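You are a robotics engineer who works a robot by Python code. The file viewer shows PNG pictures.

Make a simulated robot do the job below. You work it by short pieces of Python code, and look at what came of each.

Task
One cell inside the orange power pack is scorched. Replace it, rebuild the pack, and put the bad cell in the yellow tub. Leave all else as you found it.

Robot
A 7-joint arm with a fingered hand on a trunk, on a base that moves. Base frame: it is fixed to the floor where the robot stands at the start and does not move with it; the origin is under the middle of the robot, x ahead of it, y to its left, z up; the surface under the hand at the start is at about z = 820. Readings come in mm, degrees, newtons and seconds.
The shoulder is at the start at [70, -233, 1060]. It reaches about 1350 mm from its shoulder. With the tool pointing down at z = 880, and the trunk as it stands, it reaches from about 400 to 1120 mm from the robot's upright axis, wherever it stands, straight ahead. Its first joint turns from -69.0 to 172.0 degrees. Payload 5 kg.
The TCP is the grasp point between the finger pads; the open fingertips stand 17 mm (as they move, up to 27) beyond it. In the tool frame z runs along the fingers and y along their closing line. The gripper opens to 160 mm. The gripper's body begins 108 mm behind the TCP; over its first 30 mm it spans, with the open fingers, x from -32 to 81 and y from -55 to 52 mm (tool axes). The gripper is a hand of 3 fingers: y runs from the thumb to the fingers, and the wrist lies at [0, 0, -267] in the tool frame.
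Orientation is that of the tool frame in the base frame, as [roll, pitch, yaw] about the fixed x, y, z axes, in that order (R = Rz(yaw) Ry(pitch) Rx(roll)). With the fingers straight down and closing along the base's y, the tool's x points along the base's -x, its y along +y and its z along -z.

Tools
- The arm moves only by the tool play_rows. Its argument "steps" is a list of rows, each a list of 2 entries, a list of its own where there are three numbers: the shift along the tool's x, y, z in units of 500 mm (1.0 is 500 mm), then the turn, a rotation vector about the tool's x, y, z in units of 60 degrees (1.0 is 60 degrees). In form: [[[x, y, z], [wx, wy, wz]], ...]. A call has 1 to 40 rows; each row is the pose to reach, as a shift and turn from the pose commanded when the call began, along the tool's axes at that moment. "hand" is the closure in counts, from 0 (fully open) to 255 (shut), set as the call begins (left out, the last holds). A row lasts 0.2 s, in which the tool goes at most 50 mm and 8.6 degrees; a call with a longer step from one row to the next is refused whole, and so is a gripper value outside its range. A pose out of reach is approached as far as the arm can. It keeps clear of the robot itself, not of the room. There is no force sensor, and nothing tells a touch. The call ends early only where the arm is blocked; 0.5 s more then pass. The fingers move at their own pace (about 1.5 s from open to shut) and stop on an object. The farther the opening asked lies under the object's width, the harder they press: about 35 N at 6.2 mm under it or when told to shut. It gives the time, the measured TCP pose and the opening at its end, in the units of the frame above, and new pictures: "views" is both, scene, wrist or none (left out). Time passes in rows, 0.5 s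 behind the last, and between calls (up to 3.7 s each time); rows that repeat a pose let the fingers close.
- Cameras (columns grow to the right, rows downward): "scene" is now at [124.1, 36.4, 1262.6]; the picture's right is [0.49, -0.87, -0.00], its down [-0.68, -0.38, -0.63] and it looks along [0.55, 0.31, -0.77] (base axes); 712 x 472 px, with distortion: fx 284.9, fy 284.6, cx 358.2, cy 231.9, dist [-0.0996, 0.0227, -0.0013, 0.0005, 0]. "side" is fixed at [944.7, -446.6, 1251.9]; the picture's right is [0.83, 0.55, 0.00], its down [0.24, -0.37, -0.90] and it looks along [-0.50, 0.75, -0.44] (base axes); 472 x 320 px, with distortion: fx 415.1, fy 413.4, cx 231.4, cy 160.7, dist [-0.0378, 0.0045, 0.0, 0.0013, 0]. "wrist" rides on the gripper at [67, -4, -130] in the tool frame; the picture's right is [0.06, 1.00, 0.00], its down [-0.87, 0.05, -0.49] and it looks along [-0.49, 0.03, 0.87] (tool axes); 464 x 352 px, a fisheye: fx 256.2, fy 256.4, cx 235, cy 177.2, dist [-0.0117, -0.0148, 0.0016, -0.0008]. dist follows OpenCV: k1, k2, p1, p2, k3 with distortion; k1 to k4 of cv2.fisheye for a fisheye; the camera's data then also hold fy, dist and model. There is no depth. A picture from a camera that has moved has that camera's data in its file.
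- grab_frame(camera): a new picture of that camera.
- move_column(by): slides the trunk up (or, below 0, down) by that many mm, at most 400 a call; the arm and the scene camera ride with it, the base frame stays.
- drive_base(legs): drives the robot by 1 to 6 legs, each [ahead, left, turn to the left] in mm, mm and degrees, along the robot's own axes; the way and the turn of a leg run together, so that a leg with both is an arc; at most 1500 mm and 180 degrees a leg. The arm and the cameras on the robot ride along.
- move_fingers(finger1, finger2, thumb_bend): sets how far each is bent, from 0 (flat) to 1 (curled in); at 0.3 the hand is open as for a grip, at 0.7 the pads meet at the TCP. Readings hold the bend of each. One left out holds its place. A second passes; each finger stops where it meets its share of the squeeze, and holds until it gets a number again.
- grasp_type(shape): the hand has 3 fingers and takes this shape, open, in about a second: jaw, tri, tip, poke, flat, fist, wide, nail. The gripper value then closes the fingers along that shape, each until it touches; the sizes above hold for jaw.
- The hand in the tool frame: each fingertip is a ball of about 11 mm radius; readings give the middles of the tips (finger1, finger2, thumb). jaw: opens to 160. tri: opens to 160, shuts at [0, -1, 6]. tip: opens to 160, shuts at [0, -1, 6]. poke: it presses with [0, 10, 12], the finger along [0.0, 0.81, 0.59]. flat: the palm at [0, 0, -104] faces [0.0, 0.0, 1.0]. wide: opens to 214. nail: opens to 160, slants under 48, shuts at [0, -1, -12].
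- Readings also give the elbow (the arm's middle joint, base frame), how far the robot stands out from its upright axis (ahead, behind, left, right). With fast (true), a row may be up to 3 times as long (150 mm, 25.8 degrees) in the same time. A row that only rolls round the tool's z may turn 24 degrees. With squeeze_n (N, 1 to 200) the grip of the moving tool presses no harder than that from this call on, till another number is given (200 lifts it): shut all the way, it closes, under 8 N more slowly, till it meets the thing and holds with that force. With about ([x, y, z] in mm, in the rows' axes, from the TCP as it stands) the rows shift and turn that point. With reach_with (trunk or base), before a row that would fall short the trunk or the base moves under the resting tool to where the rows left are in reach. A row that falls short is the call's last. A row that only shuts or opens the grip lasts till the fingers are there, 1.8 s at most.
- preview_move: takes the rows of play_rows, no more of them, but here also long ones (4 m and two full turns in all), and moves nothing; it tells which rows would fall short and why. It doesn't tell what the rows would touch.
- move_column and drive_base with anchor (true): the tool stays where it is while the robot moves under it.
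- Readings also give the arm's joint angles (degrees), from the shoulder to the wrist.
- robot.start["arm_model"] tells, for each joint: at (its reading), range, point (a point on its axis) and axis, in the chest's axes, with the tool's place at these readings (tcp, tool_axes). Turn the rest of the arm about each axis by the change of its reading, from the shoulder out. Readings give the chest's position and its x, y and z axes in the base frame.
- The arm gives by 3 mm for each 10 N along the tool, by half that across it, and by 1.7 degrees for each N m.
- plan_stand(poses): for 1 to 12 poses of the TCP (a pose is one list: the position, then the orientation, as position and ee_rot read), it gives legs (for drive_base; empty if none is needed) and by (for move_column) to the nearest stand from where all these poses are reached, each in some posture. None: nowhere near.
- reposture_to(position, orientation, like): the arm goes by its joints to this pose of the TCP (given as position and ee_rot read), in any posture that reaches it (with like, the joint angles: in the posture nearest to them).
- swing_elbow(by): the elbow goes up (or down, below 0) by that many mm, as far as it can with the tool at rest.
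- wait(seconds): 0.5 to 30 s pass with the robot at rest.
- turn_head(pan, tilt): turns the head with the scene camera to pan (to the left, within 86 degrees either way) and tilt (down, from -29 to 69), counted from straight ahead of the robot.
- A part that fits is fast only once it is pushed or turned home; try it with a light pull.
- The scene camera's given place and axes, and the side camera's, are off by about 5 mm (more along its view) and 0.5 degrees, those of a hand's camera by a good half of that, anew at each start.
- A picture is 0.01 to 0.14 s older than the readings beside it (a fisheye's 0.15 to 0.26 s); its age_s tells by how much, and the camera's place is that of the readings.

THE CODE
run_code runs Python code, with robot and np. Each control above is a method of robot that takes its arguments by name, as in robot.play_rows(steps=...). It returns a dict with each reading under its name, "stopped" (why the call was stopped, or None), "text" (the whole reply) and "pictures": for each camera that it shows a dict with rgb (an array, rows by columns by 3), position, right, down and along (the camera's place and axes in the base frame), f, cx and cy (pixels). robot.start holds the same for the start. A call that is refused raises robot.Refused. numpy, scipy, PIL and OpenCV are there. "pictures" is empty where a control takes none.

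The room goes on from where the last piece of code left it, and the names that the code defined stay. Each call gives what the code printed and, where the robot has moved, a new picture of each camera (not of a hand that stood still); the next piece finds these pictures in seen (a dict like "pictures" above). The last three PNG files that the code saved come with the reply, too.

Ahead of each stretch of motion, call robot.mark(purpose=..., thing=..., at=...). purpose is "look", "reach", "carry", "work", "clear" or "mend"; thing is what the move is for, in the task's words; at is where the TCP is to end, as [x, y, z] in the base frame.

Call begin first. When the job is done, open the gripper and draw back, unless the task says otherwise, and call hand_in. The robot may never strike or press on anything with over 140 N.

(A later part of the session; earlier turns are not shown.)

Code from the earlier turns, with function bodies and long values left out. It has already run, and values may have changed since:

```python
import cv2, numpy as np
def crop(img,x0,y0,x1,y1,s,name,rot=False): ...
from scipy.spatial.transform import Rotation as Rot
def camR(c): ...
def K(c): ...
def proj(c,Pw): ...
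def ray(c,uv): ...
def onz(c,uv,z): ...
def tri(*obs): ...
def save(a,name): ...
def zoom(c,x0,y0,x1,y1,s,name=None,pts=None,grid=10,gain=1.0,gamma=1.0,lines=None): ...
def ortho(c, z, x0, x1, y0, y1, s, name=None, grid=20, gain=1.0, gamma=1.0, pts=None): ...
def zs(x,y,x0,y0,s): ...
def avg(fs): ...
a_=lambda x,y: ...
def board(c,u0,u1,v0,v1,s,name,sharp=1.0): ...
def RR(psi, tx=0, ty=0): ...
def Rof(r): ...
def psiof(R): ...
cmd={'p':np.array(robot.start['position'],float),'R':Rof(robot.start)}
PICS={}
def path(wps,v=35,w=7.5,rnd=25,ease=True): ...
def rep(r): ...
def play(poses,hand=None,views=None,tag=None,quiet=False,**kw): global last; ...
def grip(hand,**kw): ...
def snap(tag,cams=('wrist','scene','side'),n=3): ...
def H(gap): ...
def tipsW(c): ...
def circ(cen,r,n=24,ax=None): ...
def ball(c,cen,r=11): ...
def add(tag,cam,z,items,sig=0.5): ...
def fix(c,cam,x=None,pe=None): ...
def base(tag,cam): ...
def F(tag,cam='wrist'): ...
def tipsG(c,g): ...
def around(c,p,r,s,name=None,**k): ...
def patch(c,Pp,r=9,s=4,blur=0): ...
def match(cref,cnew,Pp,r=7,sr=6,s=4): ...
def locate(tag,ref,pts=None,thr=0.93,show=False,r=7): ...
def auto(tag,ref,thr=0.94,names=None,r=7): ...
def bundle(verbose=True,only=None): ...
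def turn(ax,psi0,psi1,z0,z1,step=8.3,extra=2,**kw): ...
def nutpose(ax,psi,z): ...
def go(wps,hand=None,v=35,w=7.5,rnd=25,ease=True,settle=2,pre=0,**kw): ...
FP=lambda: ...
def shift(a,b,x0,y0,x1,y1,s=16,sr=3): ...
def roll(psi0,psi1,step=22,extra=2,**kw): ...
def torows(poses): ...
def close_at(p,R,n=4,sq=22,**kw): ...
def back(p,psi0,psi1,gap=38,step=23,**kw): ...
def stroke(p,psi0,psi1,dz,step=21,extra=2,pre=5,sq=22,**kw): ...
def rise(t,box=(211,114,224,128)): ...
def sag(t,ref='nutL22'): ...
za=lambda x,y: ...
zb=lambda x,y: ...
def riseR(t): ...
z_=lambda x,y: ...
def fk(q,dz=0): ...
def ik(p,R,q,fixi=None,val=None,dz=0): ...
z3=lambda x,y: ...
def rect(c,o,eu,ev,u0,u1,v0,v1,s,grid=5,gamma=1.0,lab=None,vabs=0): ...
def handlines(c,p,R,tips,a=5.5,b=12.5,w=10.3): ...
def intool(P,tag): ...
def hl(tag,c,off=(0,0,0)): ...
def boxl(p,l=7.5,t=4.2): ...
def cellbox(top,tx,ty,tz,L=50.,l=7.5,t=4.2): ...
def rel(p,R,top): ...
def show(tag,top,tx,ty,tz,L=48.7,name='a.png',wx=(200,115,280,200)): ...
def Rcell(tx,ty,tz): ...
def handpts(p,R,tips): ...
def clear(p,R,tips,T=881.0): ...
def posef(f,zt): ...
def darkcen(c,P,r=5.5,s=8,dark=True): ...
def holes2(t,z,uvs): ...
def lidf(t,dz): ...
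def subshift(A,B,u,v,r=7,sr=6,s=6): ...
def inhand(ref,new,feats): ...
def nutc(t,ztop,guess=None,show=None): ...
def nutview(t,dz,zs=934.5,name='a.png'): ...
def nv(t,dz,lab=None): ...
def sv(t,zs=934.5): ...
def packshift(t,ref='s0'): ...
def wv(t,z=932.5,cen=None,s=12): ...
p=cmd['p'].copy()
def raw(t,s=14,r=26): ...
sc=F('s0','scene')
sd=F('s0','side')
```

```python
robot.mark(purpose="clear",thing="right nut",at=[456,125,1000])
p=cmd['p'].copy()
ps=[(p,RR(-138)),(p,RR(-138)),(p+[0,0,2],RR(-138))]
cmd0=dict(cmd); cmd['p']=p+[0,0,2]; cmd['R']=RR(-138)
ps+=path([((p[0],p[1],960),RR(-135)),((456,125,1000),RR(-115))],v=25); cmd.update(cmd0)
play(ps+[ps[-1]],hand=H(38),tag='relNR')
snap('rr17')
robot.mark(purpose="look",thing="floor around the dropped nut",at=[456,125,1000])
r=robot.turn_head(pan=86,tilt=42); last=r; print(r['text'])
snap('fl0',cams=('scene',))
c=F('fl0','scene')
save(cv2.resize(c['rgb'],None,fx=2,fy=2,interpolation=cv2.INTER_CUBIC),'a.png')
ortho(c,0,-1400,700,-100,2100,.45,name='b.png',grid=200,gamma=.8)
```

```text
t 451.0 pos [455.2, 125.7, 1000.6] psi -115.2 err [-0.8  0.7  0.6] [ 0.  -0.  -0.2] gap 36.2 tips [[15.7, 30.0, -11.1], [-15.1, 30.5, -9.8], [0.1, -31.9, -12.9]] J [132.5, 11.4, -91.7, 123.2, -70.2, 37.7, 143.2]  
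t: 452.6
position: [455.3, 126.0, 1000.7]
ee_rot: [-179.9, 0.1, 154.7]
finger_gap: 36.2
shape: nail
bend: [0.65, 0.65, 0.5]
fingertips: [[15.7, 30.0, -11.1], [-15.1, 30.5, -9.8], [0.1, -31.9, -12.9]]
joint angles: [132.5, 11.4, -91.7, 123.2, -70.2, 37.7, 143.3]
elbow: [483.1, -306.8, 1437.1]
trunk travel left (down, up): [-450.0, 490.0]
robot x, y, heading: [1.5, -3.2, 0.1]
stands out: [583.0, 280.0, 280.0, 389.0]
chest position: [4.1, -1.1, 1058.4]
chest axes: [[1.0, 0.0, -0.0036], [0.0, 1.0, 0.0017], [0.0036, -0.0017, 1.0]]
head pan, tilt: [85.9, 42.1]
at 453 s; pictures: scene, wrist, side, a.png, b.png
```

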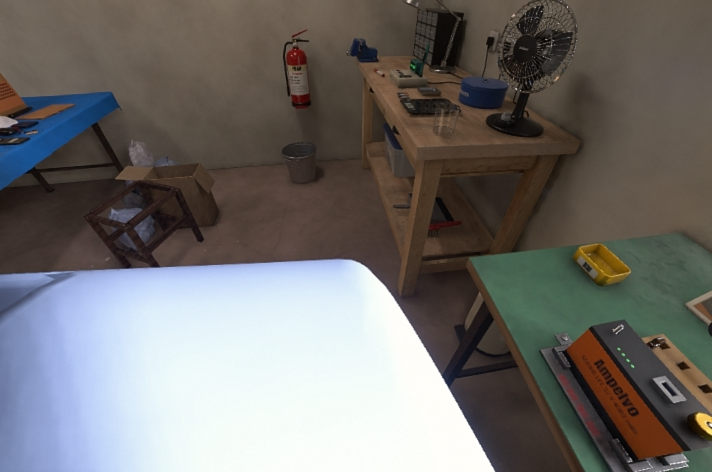

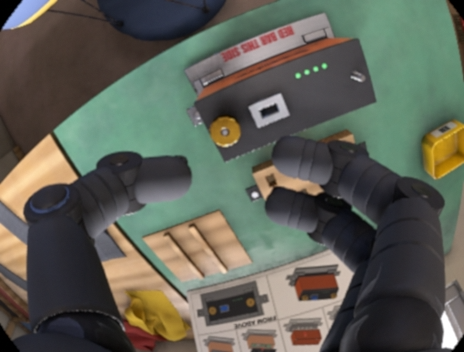

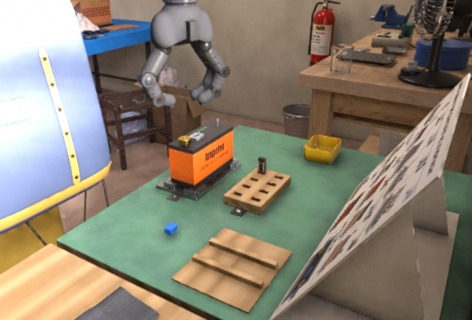

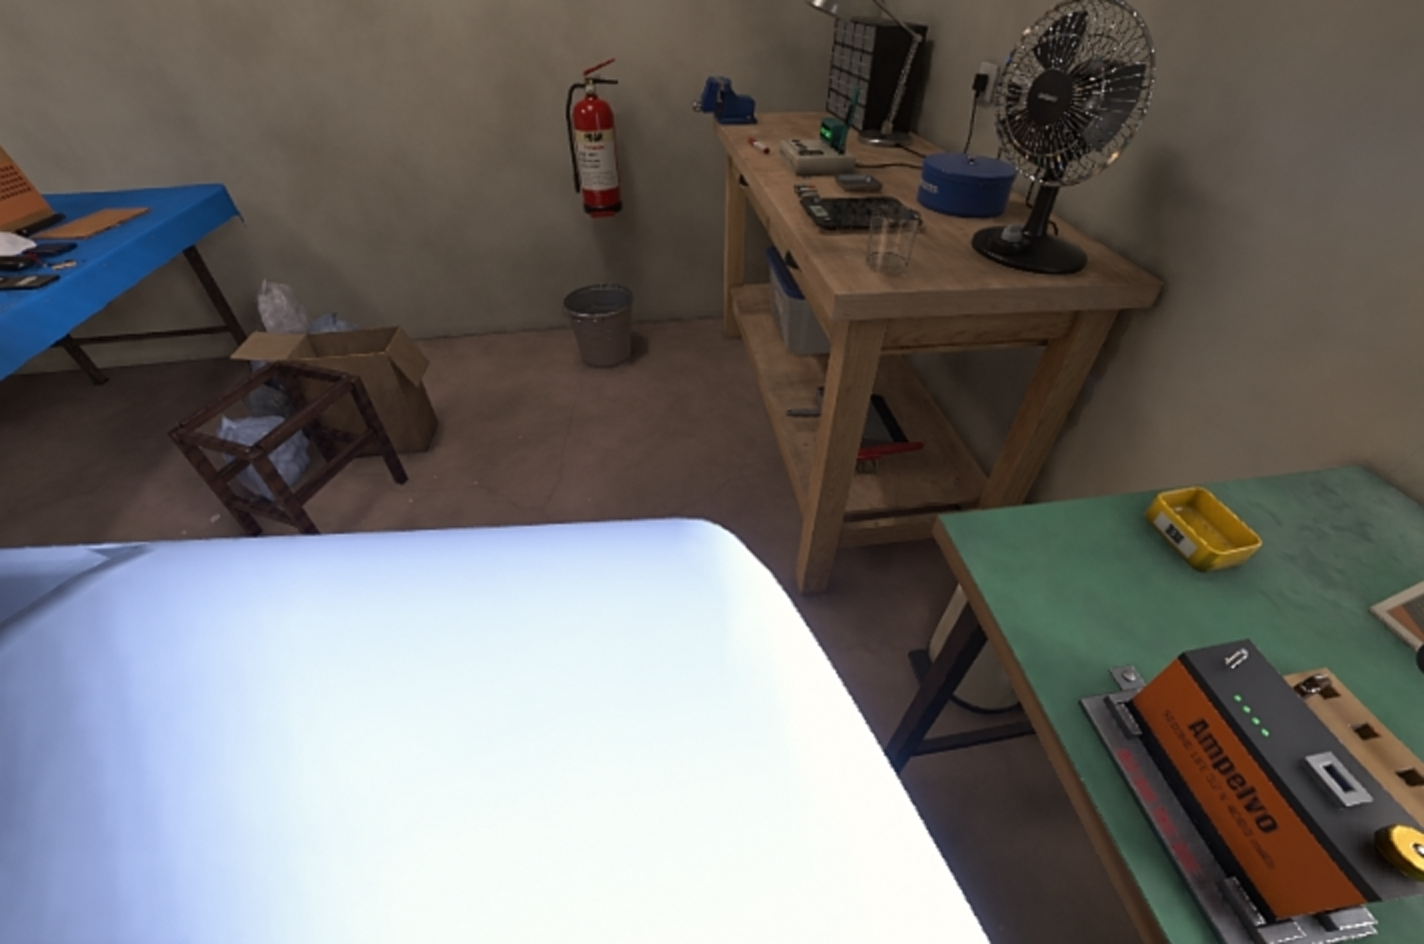

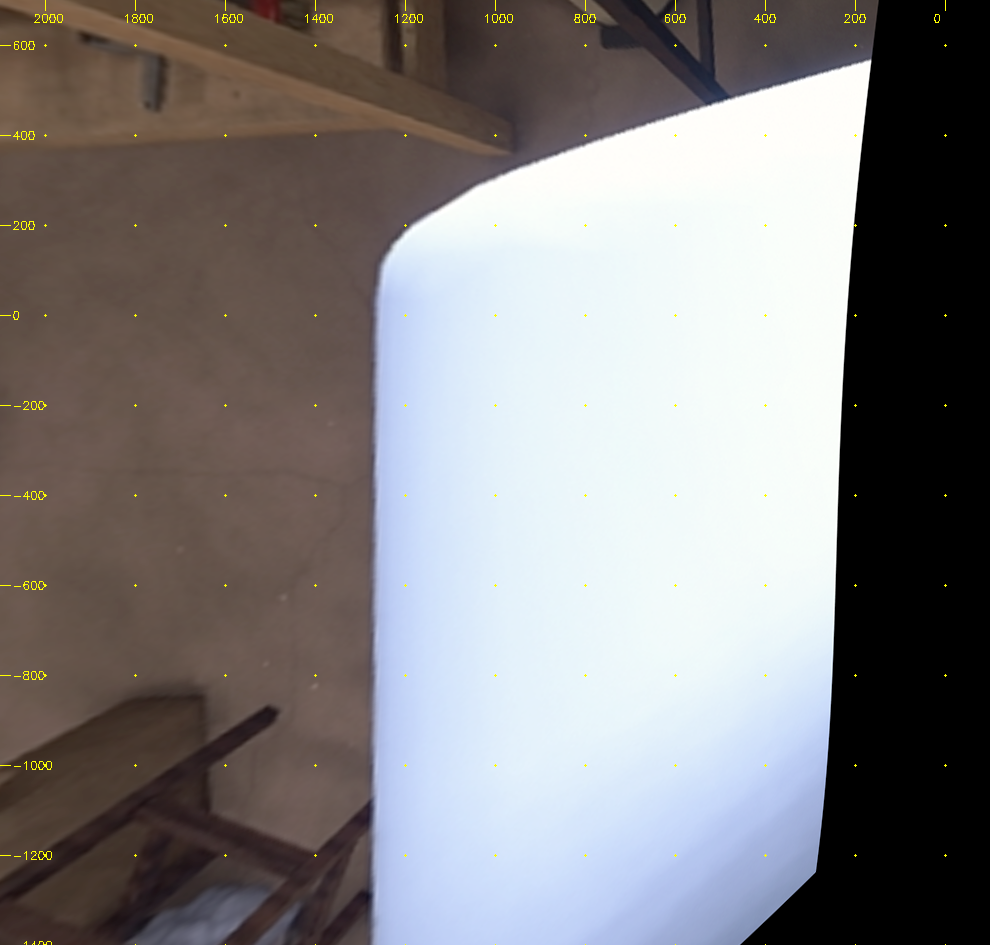

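```python
cands=[]
for t,d in PICS.items():
    if 'wrist' in d:
        c=F(t); P=np.array([[-350,700,0],[-500,400,0],[0,600,0],[-200,900,0]],float); uv=proj(c,P); pc=(P-c['position'])@camR(c)
        ok=((uv[:,0]>10)&(uv[:,0]<454)&(uv[:,1]>10)&(uv[:,1]<342)&(pc[:,2]>0)).sum()
        if ok>=3: cands.append((t,int(ok),d['wrist']['cp'].round().tolist(),round(psiof(d['wrist']['cR']))))
print(cands)
ims=[ortho(F('rr17','side'),0,-1100,500,-100,1500,.35,grid=200,gamma=.7)]
for t in [c[0] for c in sorted(cands,key=lambda c:-c[2][1]-200*c[1])][:5]:
    a=ortho(F(t),0,-1100,500,-100,1500,.35,grid=200,gamma=.7); cv2.putText(a,t,(240,540),0,.6,(255,0,255),1); ims.append(a)
while len(ims)<6: ims.append(np.zeros_like(ims[0]))
save(np.vstack([np.hstack(ims[:3]),np.hstack(ims[3:])]),'a.png')
```

```text
[('overplug', 4, [449.0, 169.0, 1005.0], 3), ('plug2', 4, [452.0, 158.0, 960.0], 3), ('plug3', 4, [453.0, 157.0, 938.0], 3), ('plug4', 4, [453.0, 157.0, 938.0], 3), ('plug5', 4, [453.0, 157.0, 965.0], 3), ('plug6', 4, [530.0, -15.0, 848.0], 3), ('plug7', 4, [530.0, -15.0, 835.0], 3), ('plug8', 4, [530.0, -15.0, 835.0], 3), ('plug9', 4, [530.0, -15.0, 870.0], 3), ('nutL5', 4, [451.0, 236.0, 940.0], -25), ('nutL6', 4, [451.0, 236.0, 944.0], -25), ('nutL7', 4, [451.0, 236.0, 938.0], -25), ('nutL8', 4, [451.0, 236.0, 939.0], -25), ('nutL9', 3, [447.0, 238.0, 940.0], 155), ('nutL10', 3, [447.0, 238.0, 944.0], 155), ('nutL11', 3, [447.0, 238.0, 948.0], 155), ('nutL12', 4, [449.0, 237.0, 978.0], 3), ('nutL13', 4, [451.0, 238.0, 958.0], 3), ('nutL14', 4, [450.0, 238.0, 922.0], 3), ('nutL15', 4, [450.0, 238.0, 922.0], 3), ('nutL16', 4, [450.0, 238.0, 928.0], 3), ('nutL17', 3, [450.0, 238.0, 925.0], 157), ('nutR10', 4, [457.0, 118.0, 928.0], 40), ('hous1', 4, [453.0, 178.0, 985.0], 3), ('hous2',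 4, [453.0, 179.0, 916.0], 3), ('hous3', 4, [453.0, 179.0, 916.0], 3), ('hous4', 4, [453.0, 179.0, 934.0], 3), ('hous5', 4, [453.0, 179.0, 1024.0], 3), ('hous6', 4, [425.0, 400.0, 888.0], 3), ('hous7', 4, [425.0, 400.0, 926.0], 3), ('brd1', 4, [454.0, 178.0, 935.0], 3), ('brd2', 4, [453.0, 178.0, 900.0], 3), ('brd3', 4, [453.0, 178.0, 900.0], 3), ('brd4', 4, [453.0, 178.0, 912.0], 3), ('brd5', 4, [453.0, 178.0, 946.0], 3), ('brd6', 4, [630.0, -28.0, 840.0], 3), ('brd7', 4, [630.0, -28.0, 880.0], 3), ('cell9', 4, [480.0, 168.0, 880.0], -87), ('cell10', 4, [476.0, 167.0, 885.0], -87), ('cell11', 4, [476.0, 167.0, 909.0], -87), ('cell12', 4, [575.0, 236.0, 886.0], -87), ('cell13', 4, [574.0, 234.0, 877.0], -87), ('cell14', 4, [574.0, 234.0, 868.0], -87), ('sp1', 4, [620.0, 169.0, 875.0], -87), ('sp2', 4, [617.0, 169.0, 866.0], -87), ('sp3', 4, [617.0, 169.0, 865.0], -87), ('sp4', 4, [617.0, 169.0, 887.0], -87), ('sp5', 4, [474.0, 166.0, 898.0], -92), ('sp6', 4, [474.0, 166.0, 898.0], -92), ('sp7', 4, [474.0, 166.0, 898.0], -92), ('sp8', 4, [474.0, 166.0, 895.0], -107), ('sp9', 4, [475.0, 166.0, 884.0], -107), ('sp10', 4, [476.0, 167.0, 874.0], -92), ('sp11', 4, [485.0, 167.0, 883.0], -92), ('rb1', 4, [630.0, -28.0, 880.0], 3), ('rb2', 4, [629.0, -28.0, 841.0], 3), ('rb3', 4, [452.0, 179.0, 946.0], 3), ('rb4', 4, [451.0, 180.0, 933.0], 4), ('rb5', 4, [451.0, 180.0, 898.0], 4), ('rb6', 4, [452.0, 183.0, 936.0], 4), ('rh1', 4, [425.0, 400.0, 926.0], 3), ('rh2', 4, [425.0, 400.0, 890.0], 3), ('rh3', 4, [453.0, 178.0, 1004.0], 3), ('rh4', 4, [452.0, 178.0, 938.0], 3), ('rh5', 4, [453.0, 178.0, 913.0], 3), ('rh6', 4, [454.0, 181.0, 960.0], 3), ('rr7', 4, [455.0, 120.0, 922.0], 143), ('rr12', 4, [456.0, 119.0, 928.0], 70)]
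at 453 s; pictures: a.png
```

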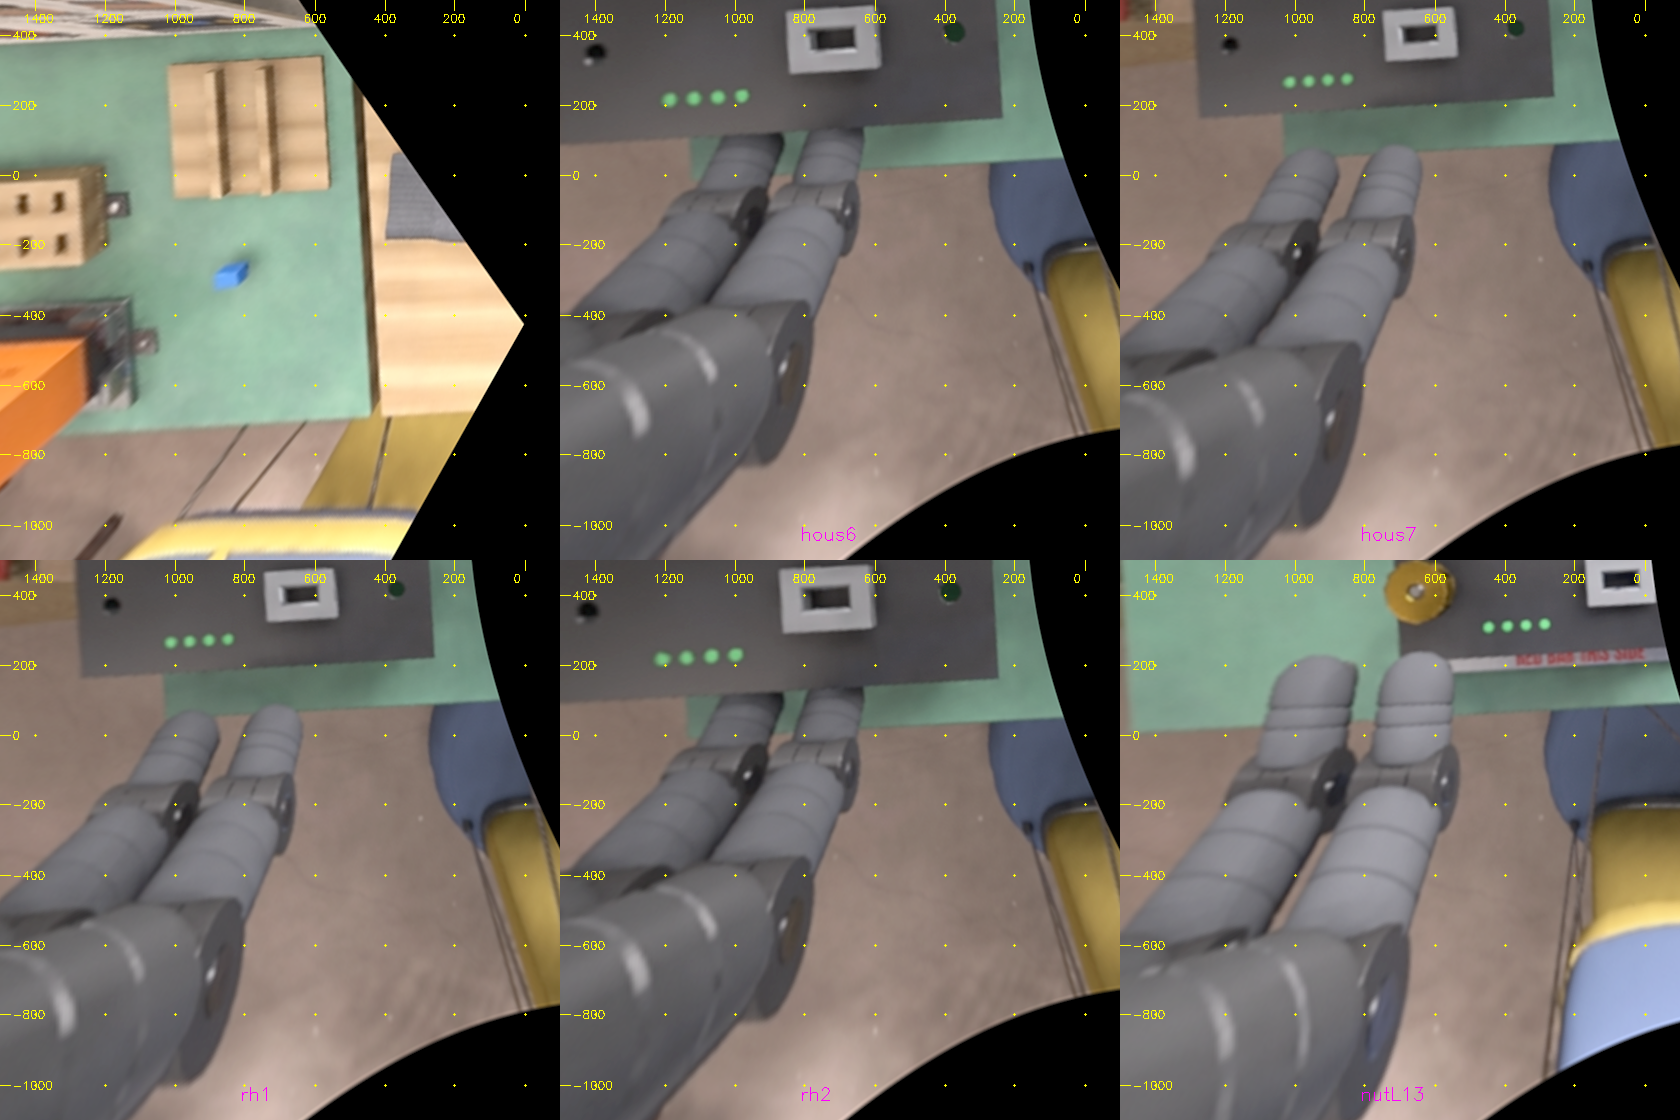

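```python
robot.mark(purpose="mend",thing="left nut dropped on the floor",at=[195,932,0])
r=robot.turn_head(pan=29.4,tilt=50.6); last=r
snap('home0'); HOME=dict(text=r['text']); HOME.update({k:v for k,v in r.items() if k!='pictures'}); HOME['cmd']=dict(p=cmd['p'].copy(),R=cmd['R'].copy())
print(list(r.keys()))
r=robot.drive_base(legs=[[-330,700,0]]); last=r; print(r['text'])
```

```text
['stopped', 'text', 't', 'position', 'ee_rot', 'finger_gap', 'shape', 'bend', 'fingertips', 'joint angles', 'elbow', 'trunk travel left (down, up)', 'robot x, y, heading', 'stands out', 'chest position', 'chest axes', 'head pan, tilt', 'pictures']
t: 458.8
position: [131.5, 824.8, 1001.6]
ee_rot: [-180.0, 0.1, 154.5]
finger_gap: 36.2
shape: nail
bend: [0.65, 0.65, 0.5]
fingertips: [[15.7, 30.0, -11.1], [-15.1, 30.5, -9.8], [0.1, -31.9, -12.9]]
joint angles: [132.5, 11.3, -91.7, 123.2, -70.2, 37.8, 143.3]
elbow: [156.7, 392.3, 1438.1]
trunk travel left (down, up): [-450.0, 490.0]
robot x, y, heading: [-320.8, 699.2, -0.1]
stands out: [583.0, 280.0, 280.0, 389.0]
chest position: [-320.6, 701.8, 1058.7]
chest axes: [[1.0, -0.0051, -0.0036], [0.0051, 1.0, 0.0016], [0.0036, -0.0016, 1.0]]
head pan, tilt: [29.5, 50.7]
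at 459 s; pictures: scene, wrist, side
```

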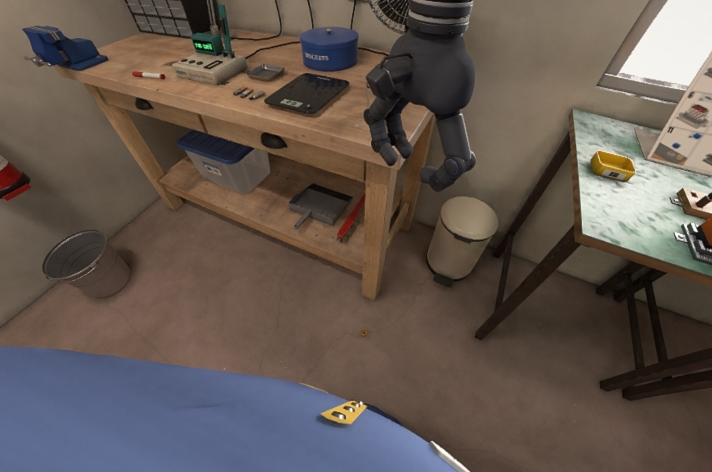

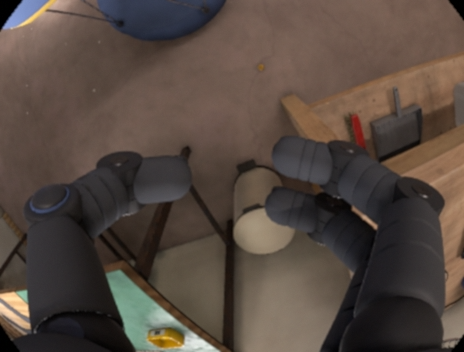

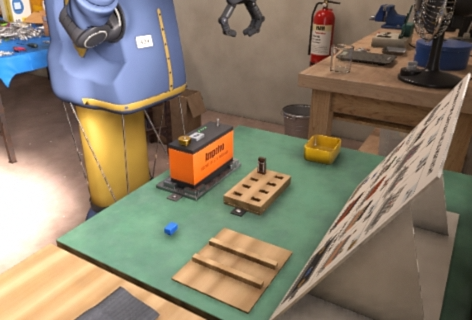

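```python
cmd['p']=np.array(last['position'])-(np.array(HOME['position'])-HOME['cmd']['p'])
snap('fl1')
s=F('fl1','scene'); w=F('fl1')
print(onz(s,np.array([363.7,333.2]),8),onz(w,np.array([261.,67.5]),8),tri((s,np.array([363.7,333.2])),(w,np.array([261.,67.5]))))
r=robot.move_column(by=-380); last=r; print(r['text'])
cmd['p']=np.array(last['position'])-(np.array(HOME['position'])-HOME['cmd']['p'])
snap('fl2')
save(np.hstack([around(F('fl2','scene'),[195,932,6],14,20,gamma=.8),around(F('fl2'),[195,932,6],14,20,gamma=.8)]),'a.png')
ps=path([((170,900,400),RR(40)),((195,932,130),RR(183))],v=30,w=14)
print(len(ps)); print(robot.preview_move(steps=torows(ps+[(np.array([195,932,z]),RR(183)) for z in (90,50,10,-2)]))['text'])
```

```text
[198.80215115 924.30361971   8.        ] [207.87492866 917.34171549   8.        ] (array([208.5, 923.4, -15.9]), [[1.1, 0.1], [0.8, -0.8]])
t: 464.0
position: [130.9, 825.4, 621.4]
ee_rot: [179.9, 0.1, 154.5]
finger_gap: 36.2
shape: nail
bend: [0.65, 0.65, 0.5]
fingertips: [[15.7, 30.0, -11.1], [-15.1, 30.5, -9.8], [0.1, -31.9, -12.9]]
joint angles: [132.5, 11.4, -91.8, 123.0, -70.3, 37.8, 143.1]
elbow: [152.4, 392.6, 1053.5]
trunk travel left (down, up): [-70.0, 870.0]
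robot x, y, heading: [-320.8, 698.9, -0.1]
stands out: [581.0, 280.0, 280.0, 389.0]
chest position: [-321.5, 700.0, 679.1]
chest axes: [[1.0, -0.0052, -0.0035], [0.0052, 1.0, 0.0017], [0.0035, -0.0017, 1.0]]
head pan, tilt: [29.5, 50.7]
24
every row is in reach
fingertips at the last pose, as now bent (base frame): [[226.0, 949.0, 10.0], [227.0, 919.0, 10.0], [165.0, 931.0, 12.0]]
at 464 s; pictures: scene, wrist, side, a.png
```

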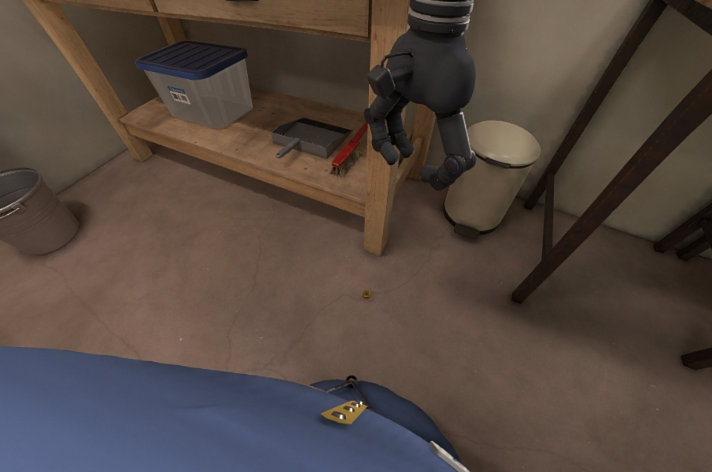

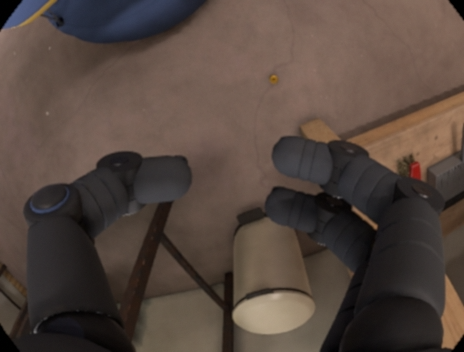

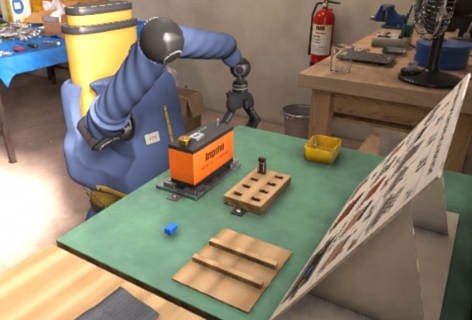

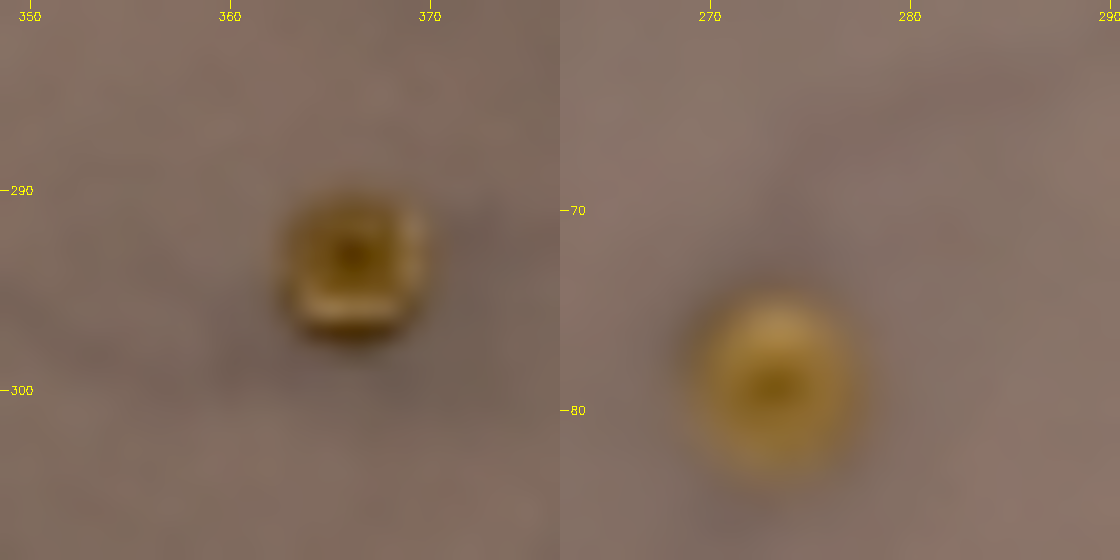

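```python
s=F('fl2','scene'); w=F('fl2')
a=onz(s,np.array([366.1,293.2]),12); b=onz(w,np.array([273.3,78.8]),12); print(a,b,tri((s,np.array([366.1,293.2])),(w,np.array([273.3,78.8]))))
N0=(a+b)/2
robot.mark(purpose="mend",thing="left nut dropped on the floor",at=[round(N0[0]),round(N0[1]),0])
go([((165,890,380),RR(35)),((N0[0],N0[1],110),RR(175)),((N0[0],N0[1],70),RR(183),15)],v=32,w=16,fast=True,settle=3,tag='overFloor')
snap('fl3'); print(last['text'])
save(np.hstack([ortho(F('fl3'),12,N0[0]-25,N0[0]+25,N0[1]-25,N0[1]+25,12,grid=5,gamma=.8),ortho(F('nutR15'),832,512,562,14.5,64.5,12,grid=5,gamma=.8)]),'a.png')
```

```text
[202.16189245 923.34783199  12.        ] [203.25973592 916.58420831  12.        ] (array([200.8, 919. ,  18.1]), [[1.0, 0.1], [0.8, -0.8]])
t 469.7 pos [203.4, 922.4, 70.8] psi -177.6 err [0.7 2.4 0.8] [ 0.1  0.1 -0.6] gap 36.2 tips [[15.7, 30.0, -11.1], [-15.1, 30.5, -9.8], [0.1, -31.9, -12.9]] J [96.1, -11.8, -129.1, 101.4, -49.3, -1.7, -162.1]  
t: 469.7
position: [203.4, 922.4, 70.8]
ee_rot: [-179.9, -0.1, 92.4]
finger_gap: 36.2
shape: nail
bend: [0.65, 0.65, 0.5]
fingertips: [[15.7, 30.0, -11.1], [-15.1, 30.5, -9.8], [0.1, -31.9, -12.9]]
joint angles: [96.1, -11.8, -129.1, 101.4, -49.3, -1.7, -162.1]
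elbow: [288.8, 612.1, 711.6]
joints allow a turn about the tool's z of: [340.0, -20.0]
trunk travel left (down, up): [-70.0, 870.0]
robot x, y, heading: [-320.8, 698.9, -0.1]
stands out: [702.0, 280.0, 311.0, 315.0]
chest position: [-322.7, 702.2, 677.4]
chest axes: [[1.0, -0.0052, -0.0044], [0.0052, 1.0, 0.0004], [0.0044, -0.0005, 1.0]]
head pan, tilt: [29.5, 50.7]
at 470 s; pictures: scene, wrist, side, a.png
```

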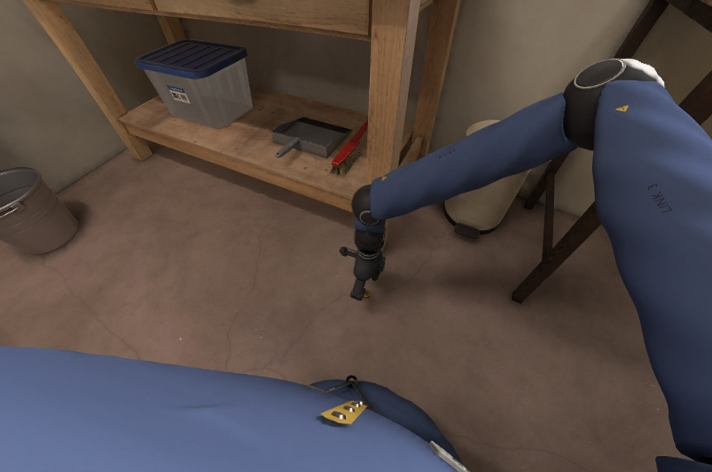

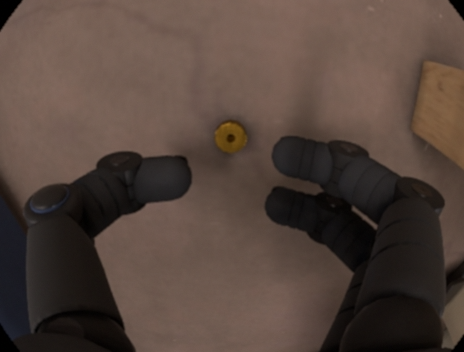

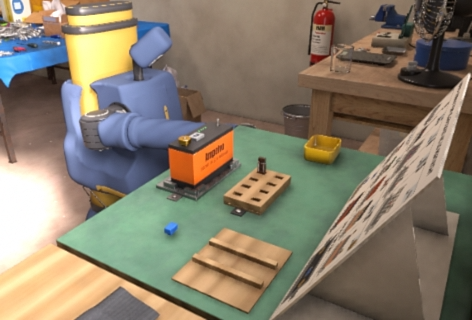

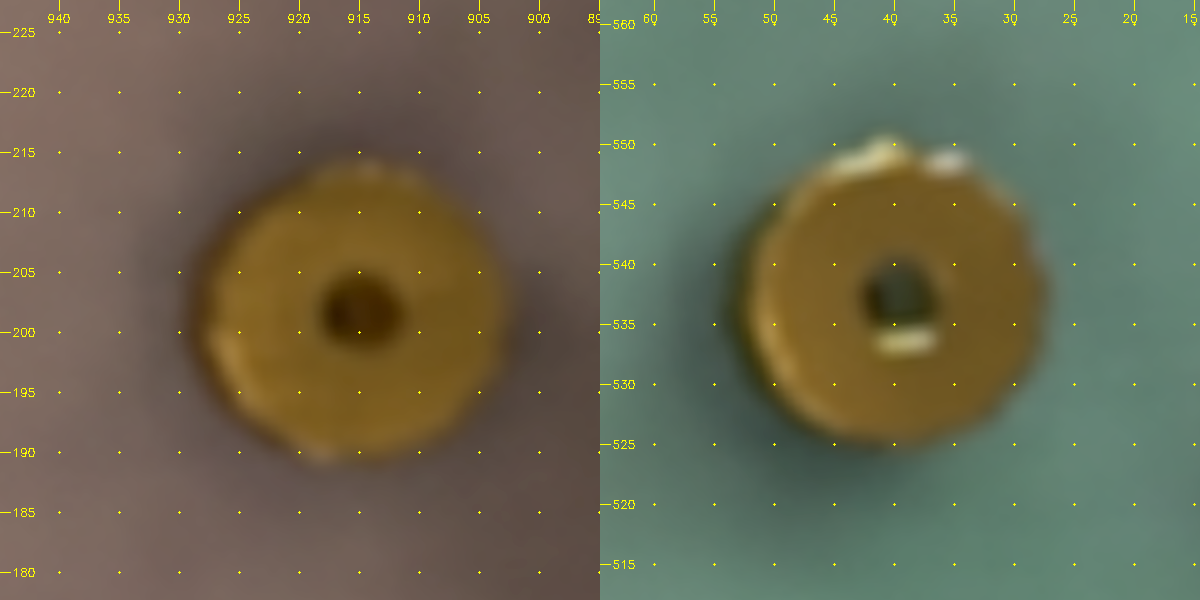

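```python
go([((201.6,915.2,40),None),((201.6,915.2,11),None,9)],v=15,settle=3,tag='downFloor')
snap('fl4'); print(last['elbow'])
save(np.hstack([nv('fl4',1),nv('fl4',3),nv('rr1',4)]),'a.png')
```

```text
t 471.6 pos [203.0, 915.4, 11.3] psi -177.6 err [1.4 0.2 0.3] [ 0.1  0.1 -0.6] gap 36.2 tips [[15.7, 30.0, -11.1], [-15.1, 30.5, -9.8], [0.1, -31.9, -12.9]] J [88.9, -10.9, -130.0, 96.9, -50.5, -5.7, -166.5]  
[288.3, 598.0, 648.0]
at 472 s; pictures: scene, wrist, side, a.png
```

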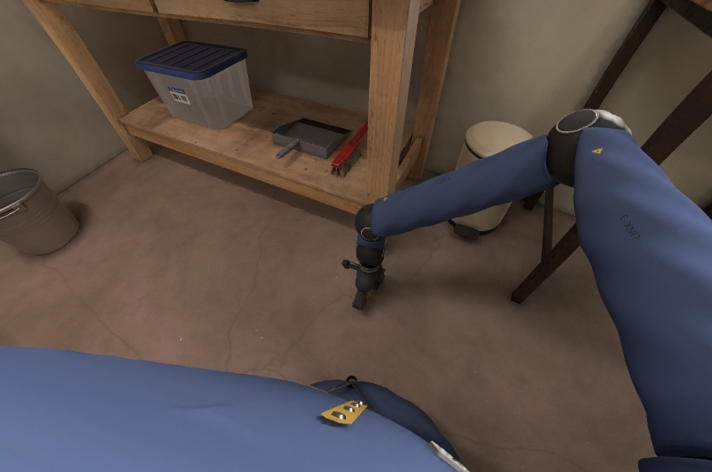

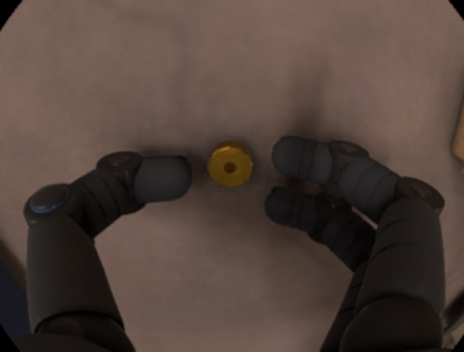

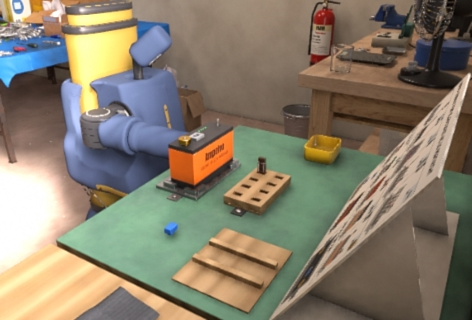

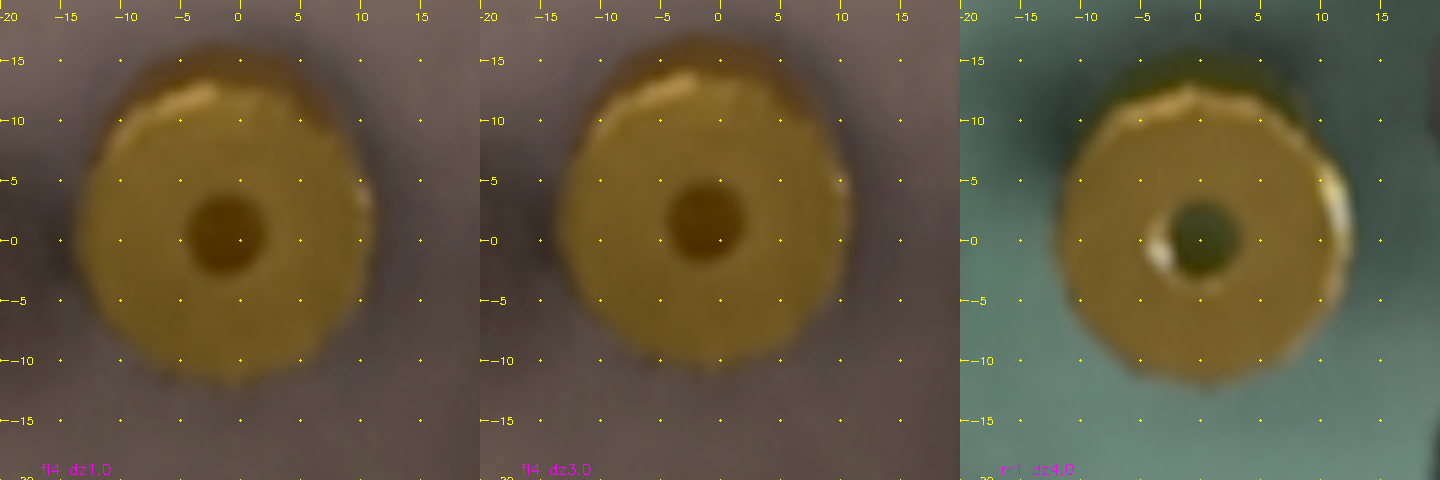

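```python
q=np.array([200.5,915.1])
play([(np.r_[q,z],RR(183)) for z in (8,4.5,1.8,0,-0.5,-0.5)],tag='downFloor2')
snap('fl5')
save(np.hstack([nv('fl5',12.5),nv('rr2',11.5),nv('rr3',13.3)]),'a.png')
```

```text
t 472.9 pos [202.0, 916.4, 1.0] psi -177.6 err [1.5 1.3 1.5] [ 0.1  0.1 -0.6] gap 36.2 tips [[15.7, 30.0, -11.1], [-15.1, 30.5, -9.8], [0.1, -31.9, -12.9]] J [87.9, -11.1, -130.6, 96.2, -50.1, -6.1, -166.9]
at 473 s; pictures: scene, wrist, side, a.png
```

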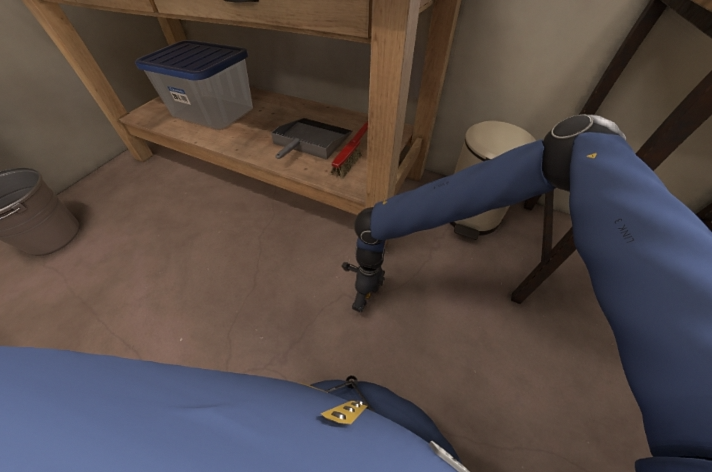

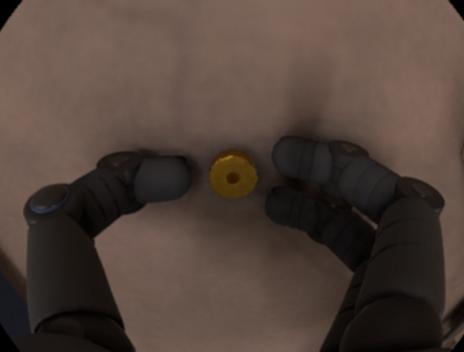

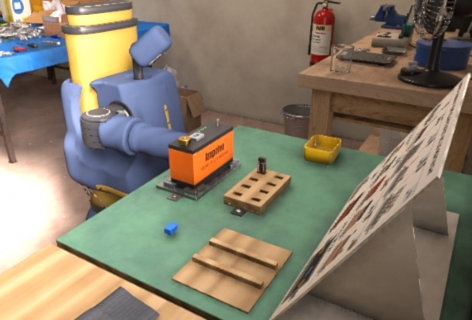

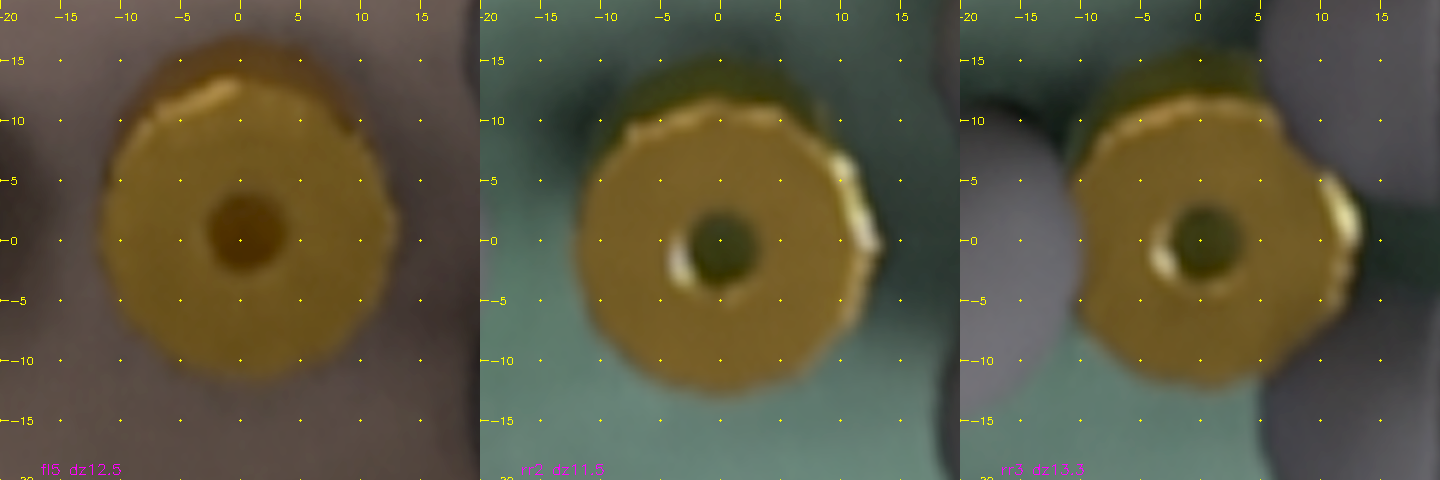

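```python
p=np.array([200.8,915.3,-1.0])
close_at(p,RR(183),n=4,sq=6,tag='gripFloor')
snap('fl6')
save(np.hstack([nv('fl6',13),nv('rr3',13.3)]),'a.png')
```

```text
t 474.9 pos [202.8, 916.4, 0.3] psi -177.6 err [2.  1.1 1.3] [ 0.1  0.1 -0.6] gap 12.9 tips [[15.0, 16.4, -11.6], [-15.1, 12.8, -12.2], [0.3, -21.1, -13.0]] J [87.9, -11.1, -130.7, 96.1, -50.0, -6.2, -166.9]
at 475 s; pictures: scene, wrist, side, a.png
```

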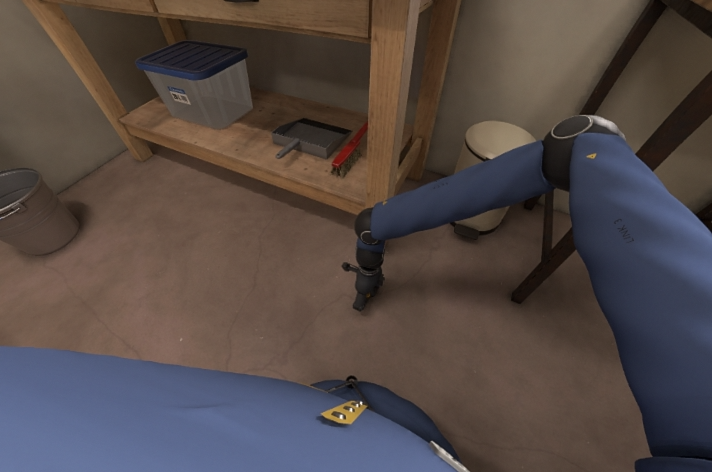

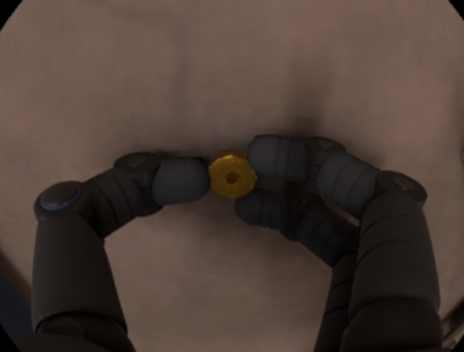

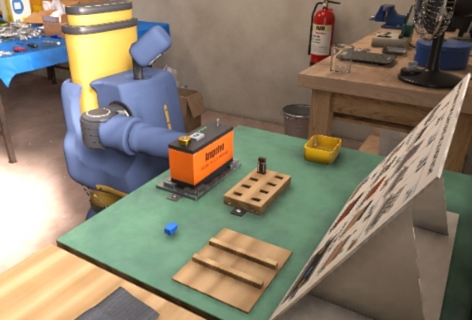

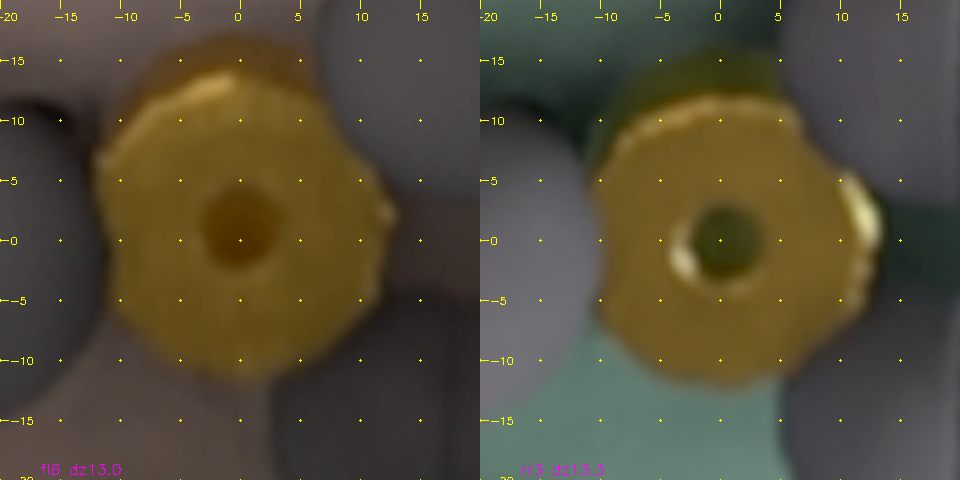

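```python
p0=p.copy(); p=np.array([200.6,916.3,-1.2])
play([(p0,RR(183)),(p0+[0,0.3,0.4],RR(183)),(p+[0,0,.3],RR(183)),(p,RR(183))],hand=H(24),tag='regripFloor')
snap('fl7')
save(np.hstack([nv('fl7',13),nv('rr3',13.3)]),'a.png')
```

```text
t 476.7 pos [201.7, 916.7, 0.1] psi -177.6 err [1.1 0.4 1.3] [ 0.1  0.1 -0.6] gap 23.3 tips [[15.2, 22.4, -10.4], [-14.6, 22.2, -12.5], [0.0, -23.7, -12.9]] J [87.9, -11.2, -130.6, 95.9, -50.1, -6.1, -166.9]
at 477 s; pictures: scene, wrist, side, a.png
```

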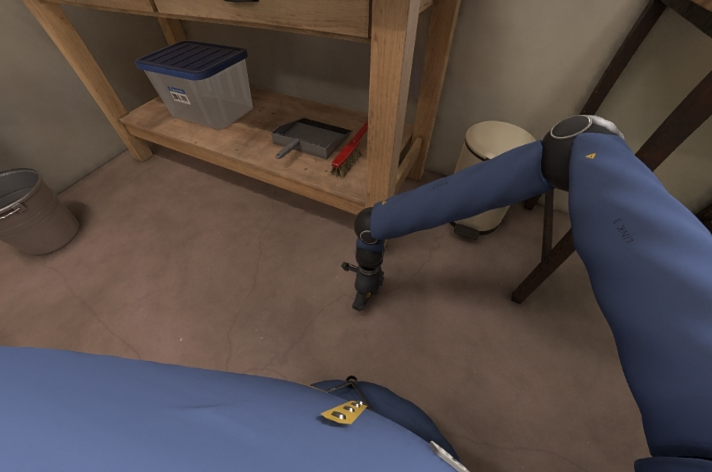

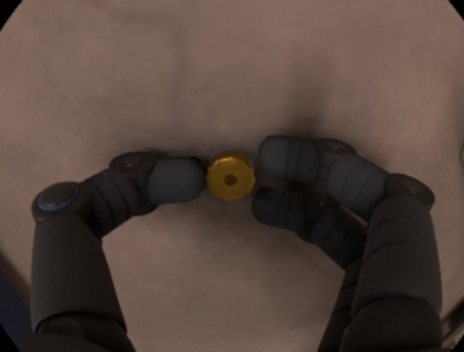

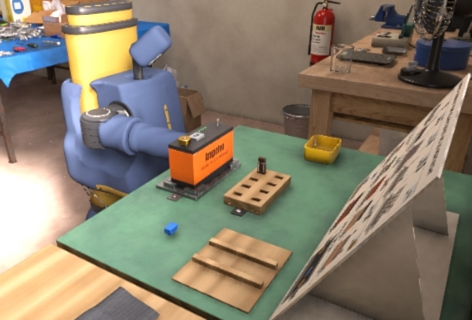

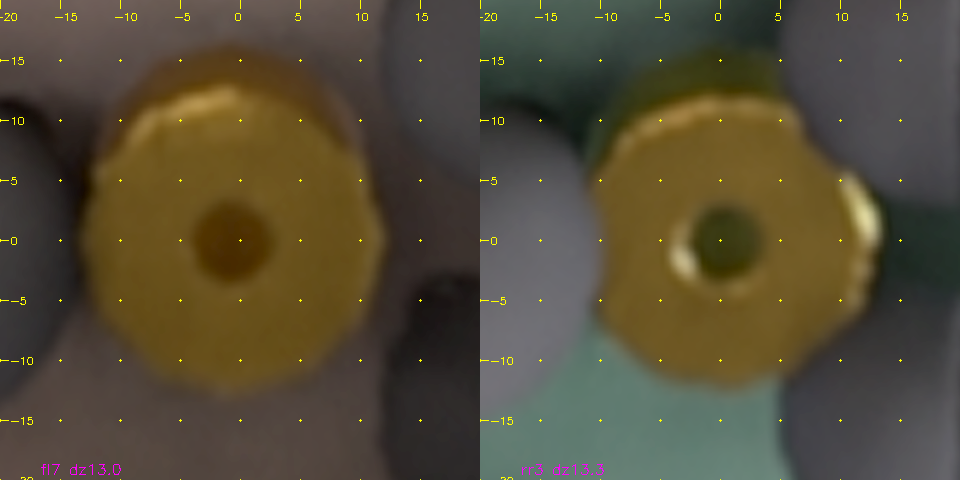

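```python
p=np.array([200.2,916.4,-1.2])
close_at(p,RR(183),n=4,sq=6,tag='gripFloor2')
snap('fl8'); t_=np.array(last['fingertips'])
if abs(t_[0,1]-t_[1,1])<2.6:
    go([((200.2,916.4,35),None)],v=8,settle=2,tag='liftFloor')
snap('fl9')
save(np.hstack([nv('fl8',13),nv('fl9',13),nv('rr3',13.3)]),'a.png')
```

```text
t 478.0 pos [201.6, 916.6, 0.2] psi -177.6 err [1.4 0.2 1.4] [ 0.1  0.1 -0.6] gap 15.0 tips [[15.8, 17.5, -11.1], [-15.0, 17.2, -11.3], [0.8, -19.5, -12.9]] J [87.9, -11.2, -130.6, 95.9, -50.1, -6.1, -166.9]  
t 479.5 pos [201.1, 917.4, 35.7] psi -177.6 err [0.9 1.  0.7] [ 0.1  0.1 -0.6] gap 13.7 tips [[14.8, 16.2, -11.5], [-15.3, 16.2, -12.0], [0.8, -19.5, -12.9]] J [90.7, -10.5, -128.6, 98.9, -51.5, -5.0, -165.2]
at 480 s; pictures: scene, wrist, side, a.png
```

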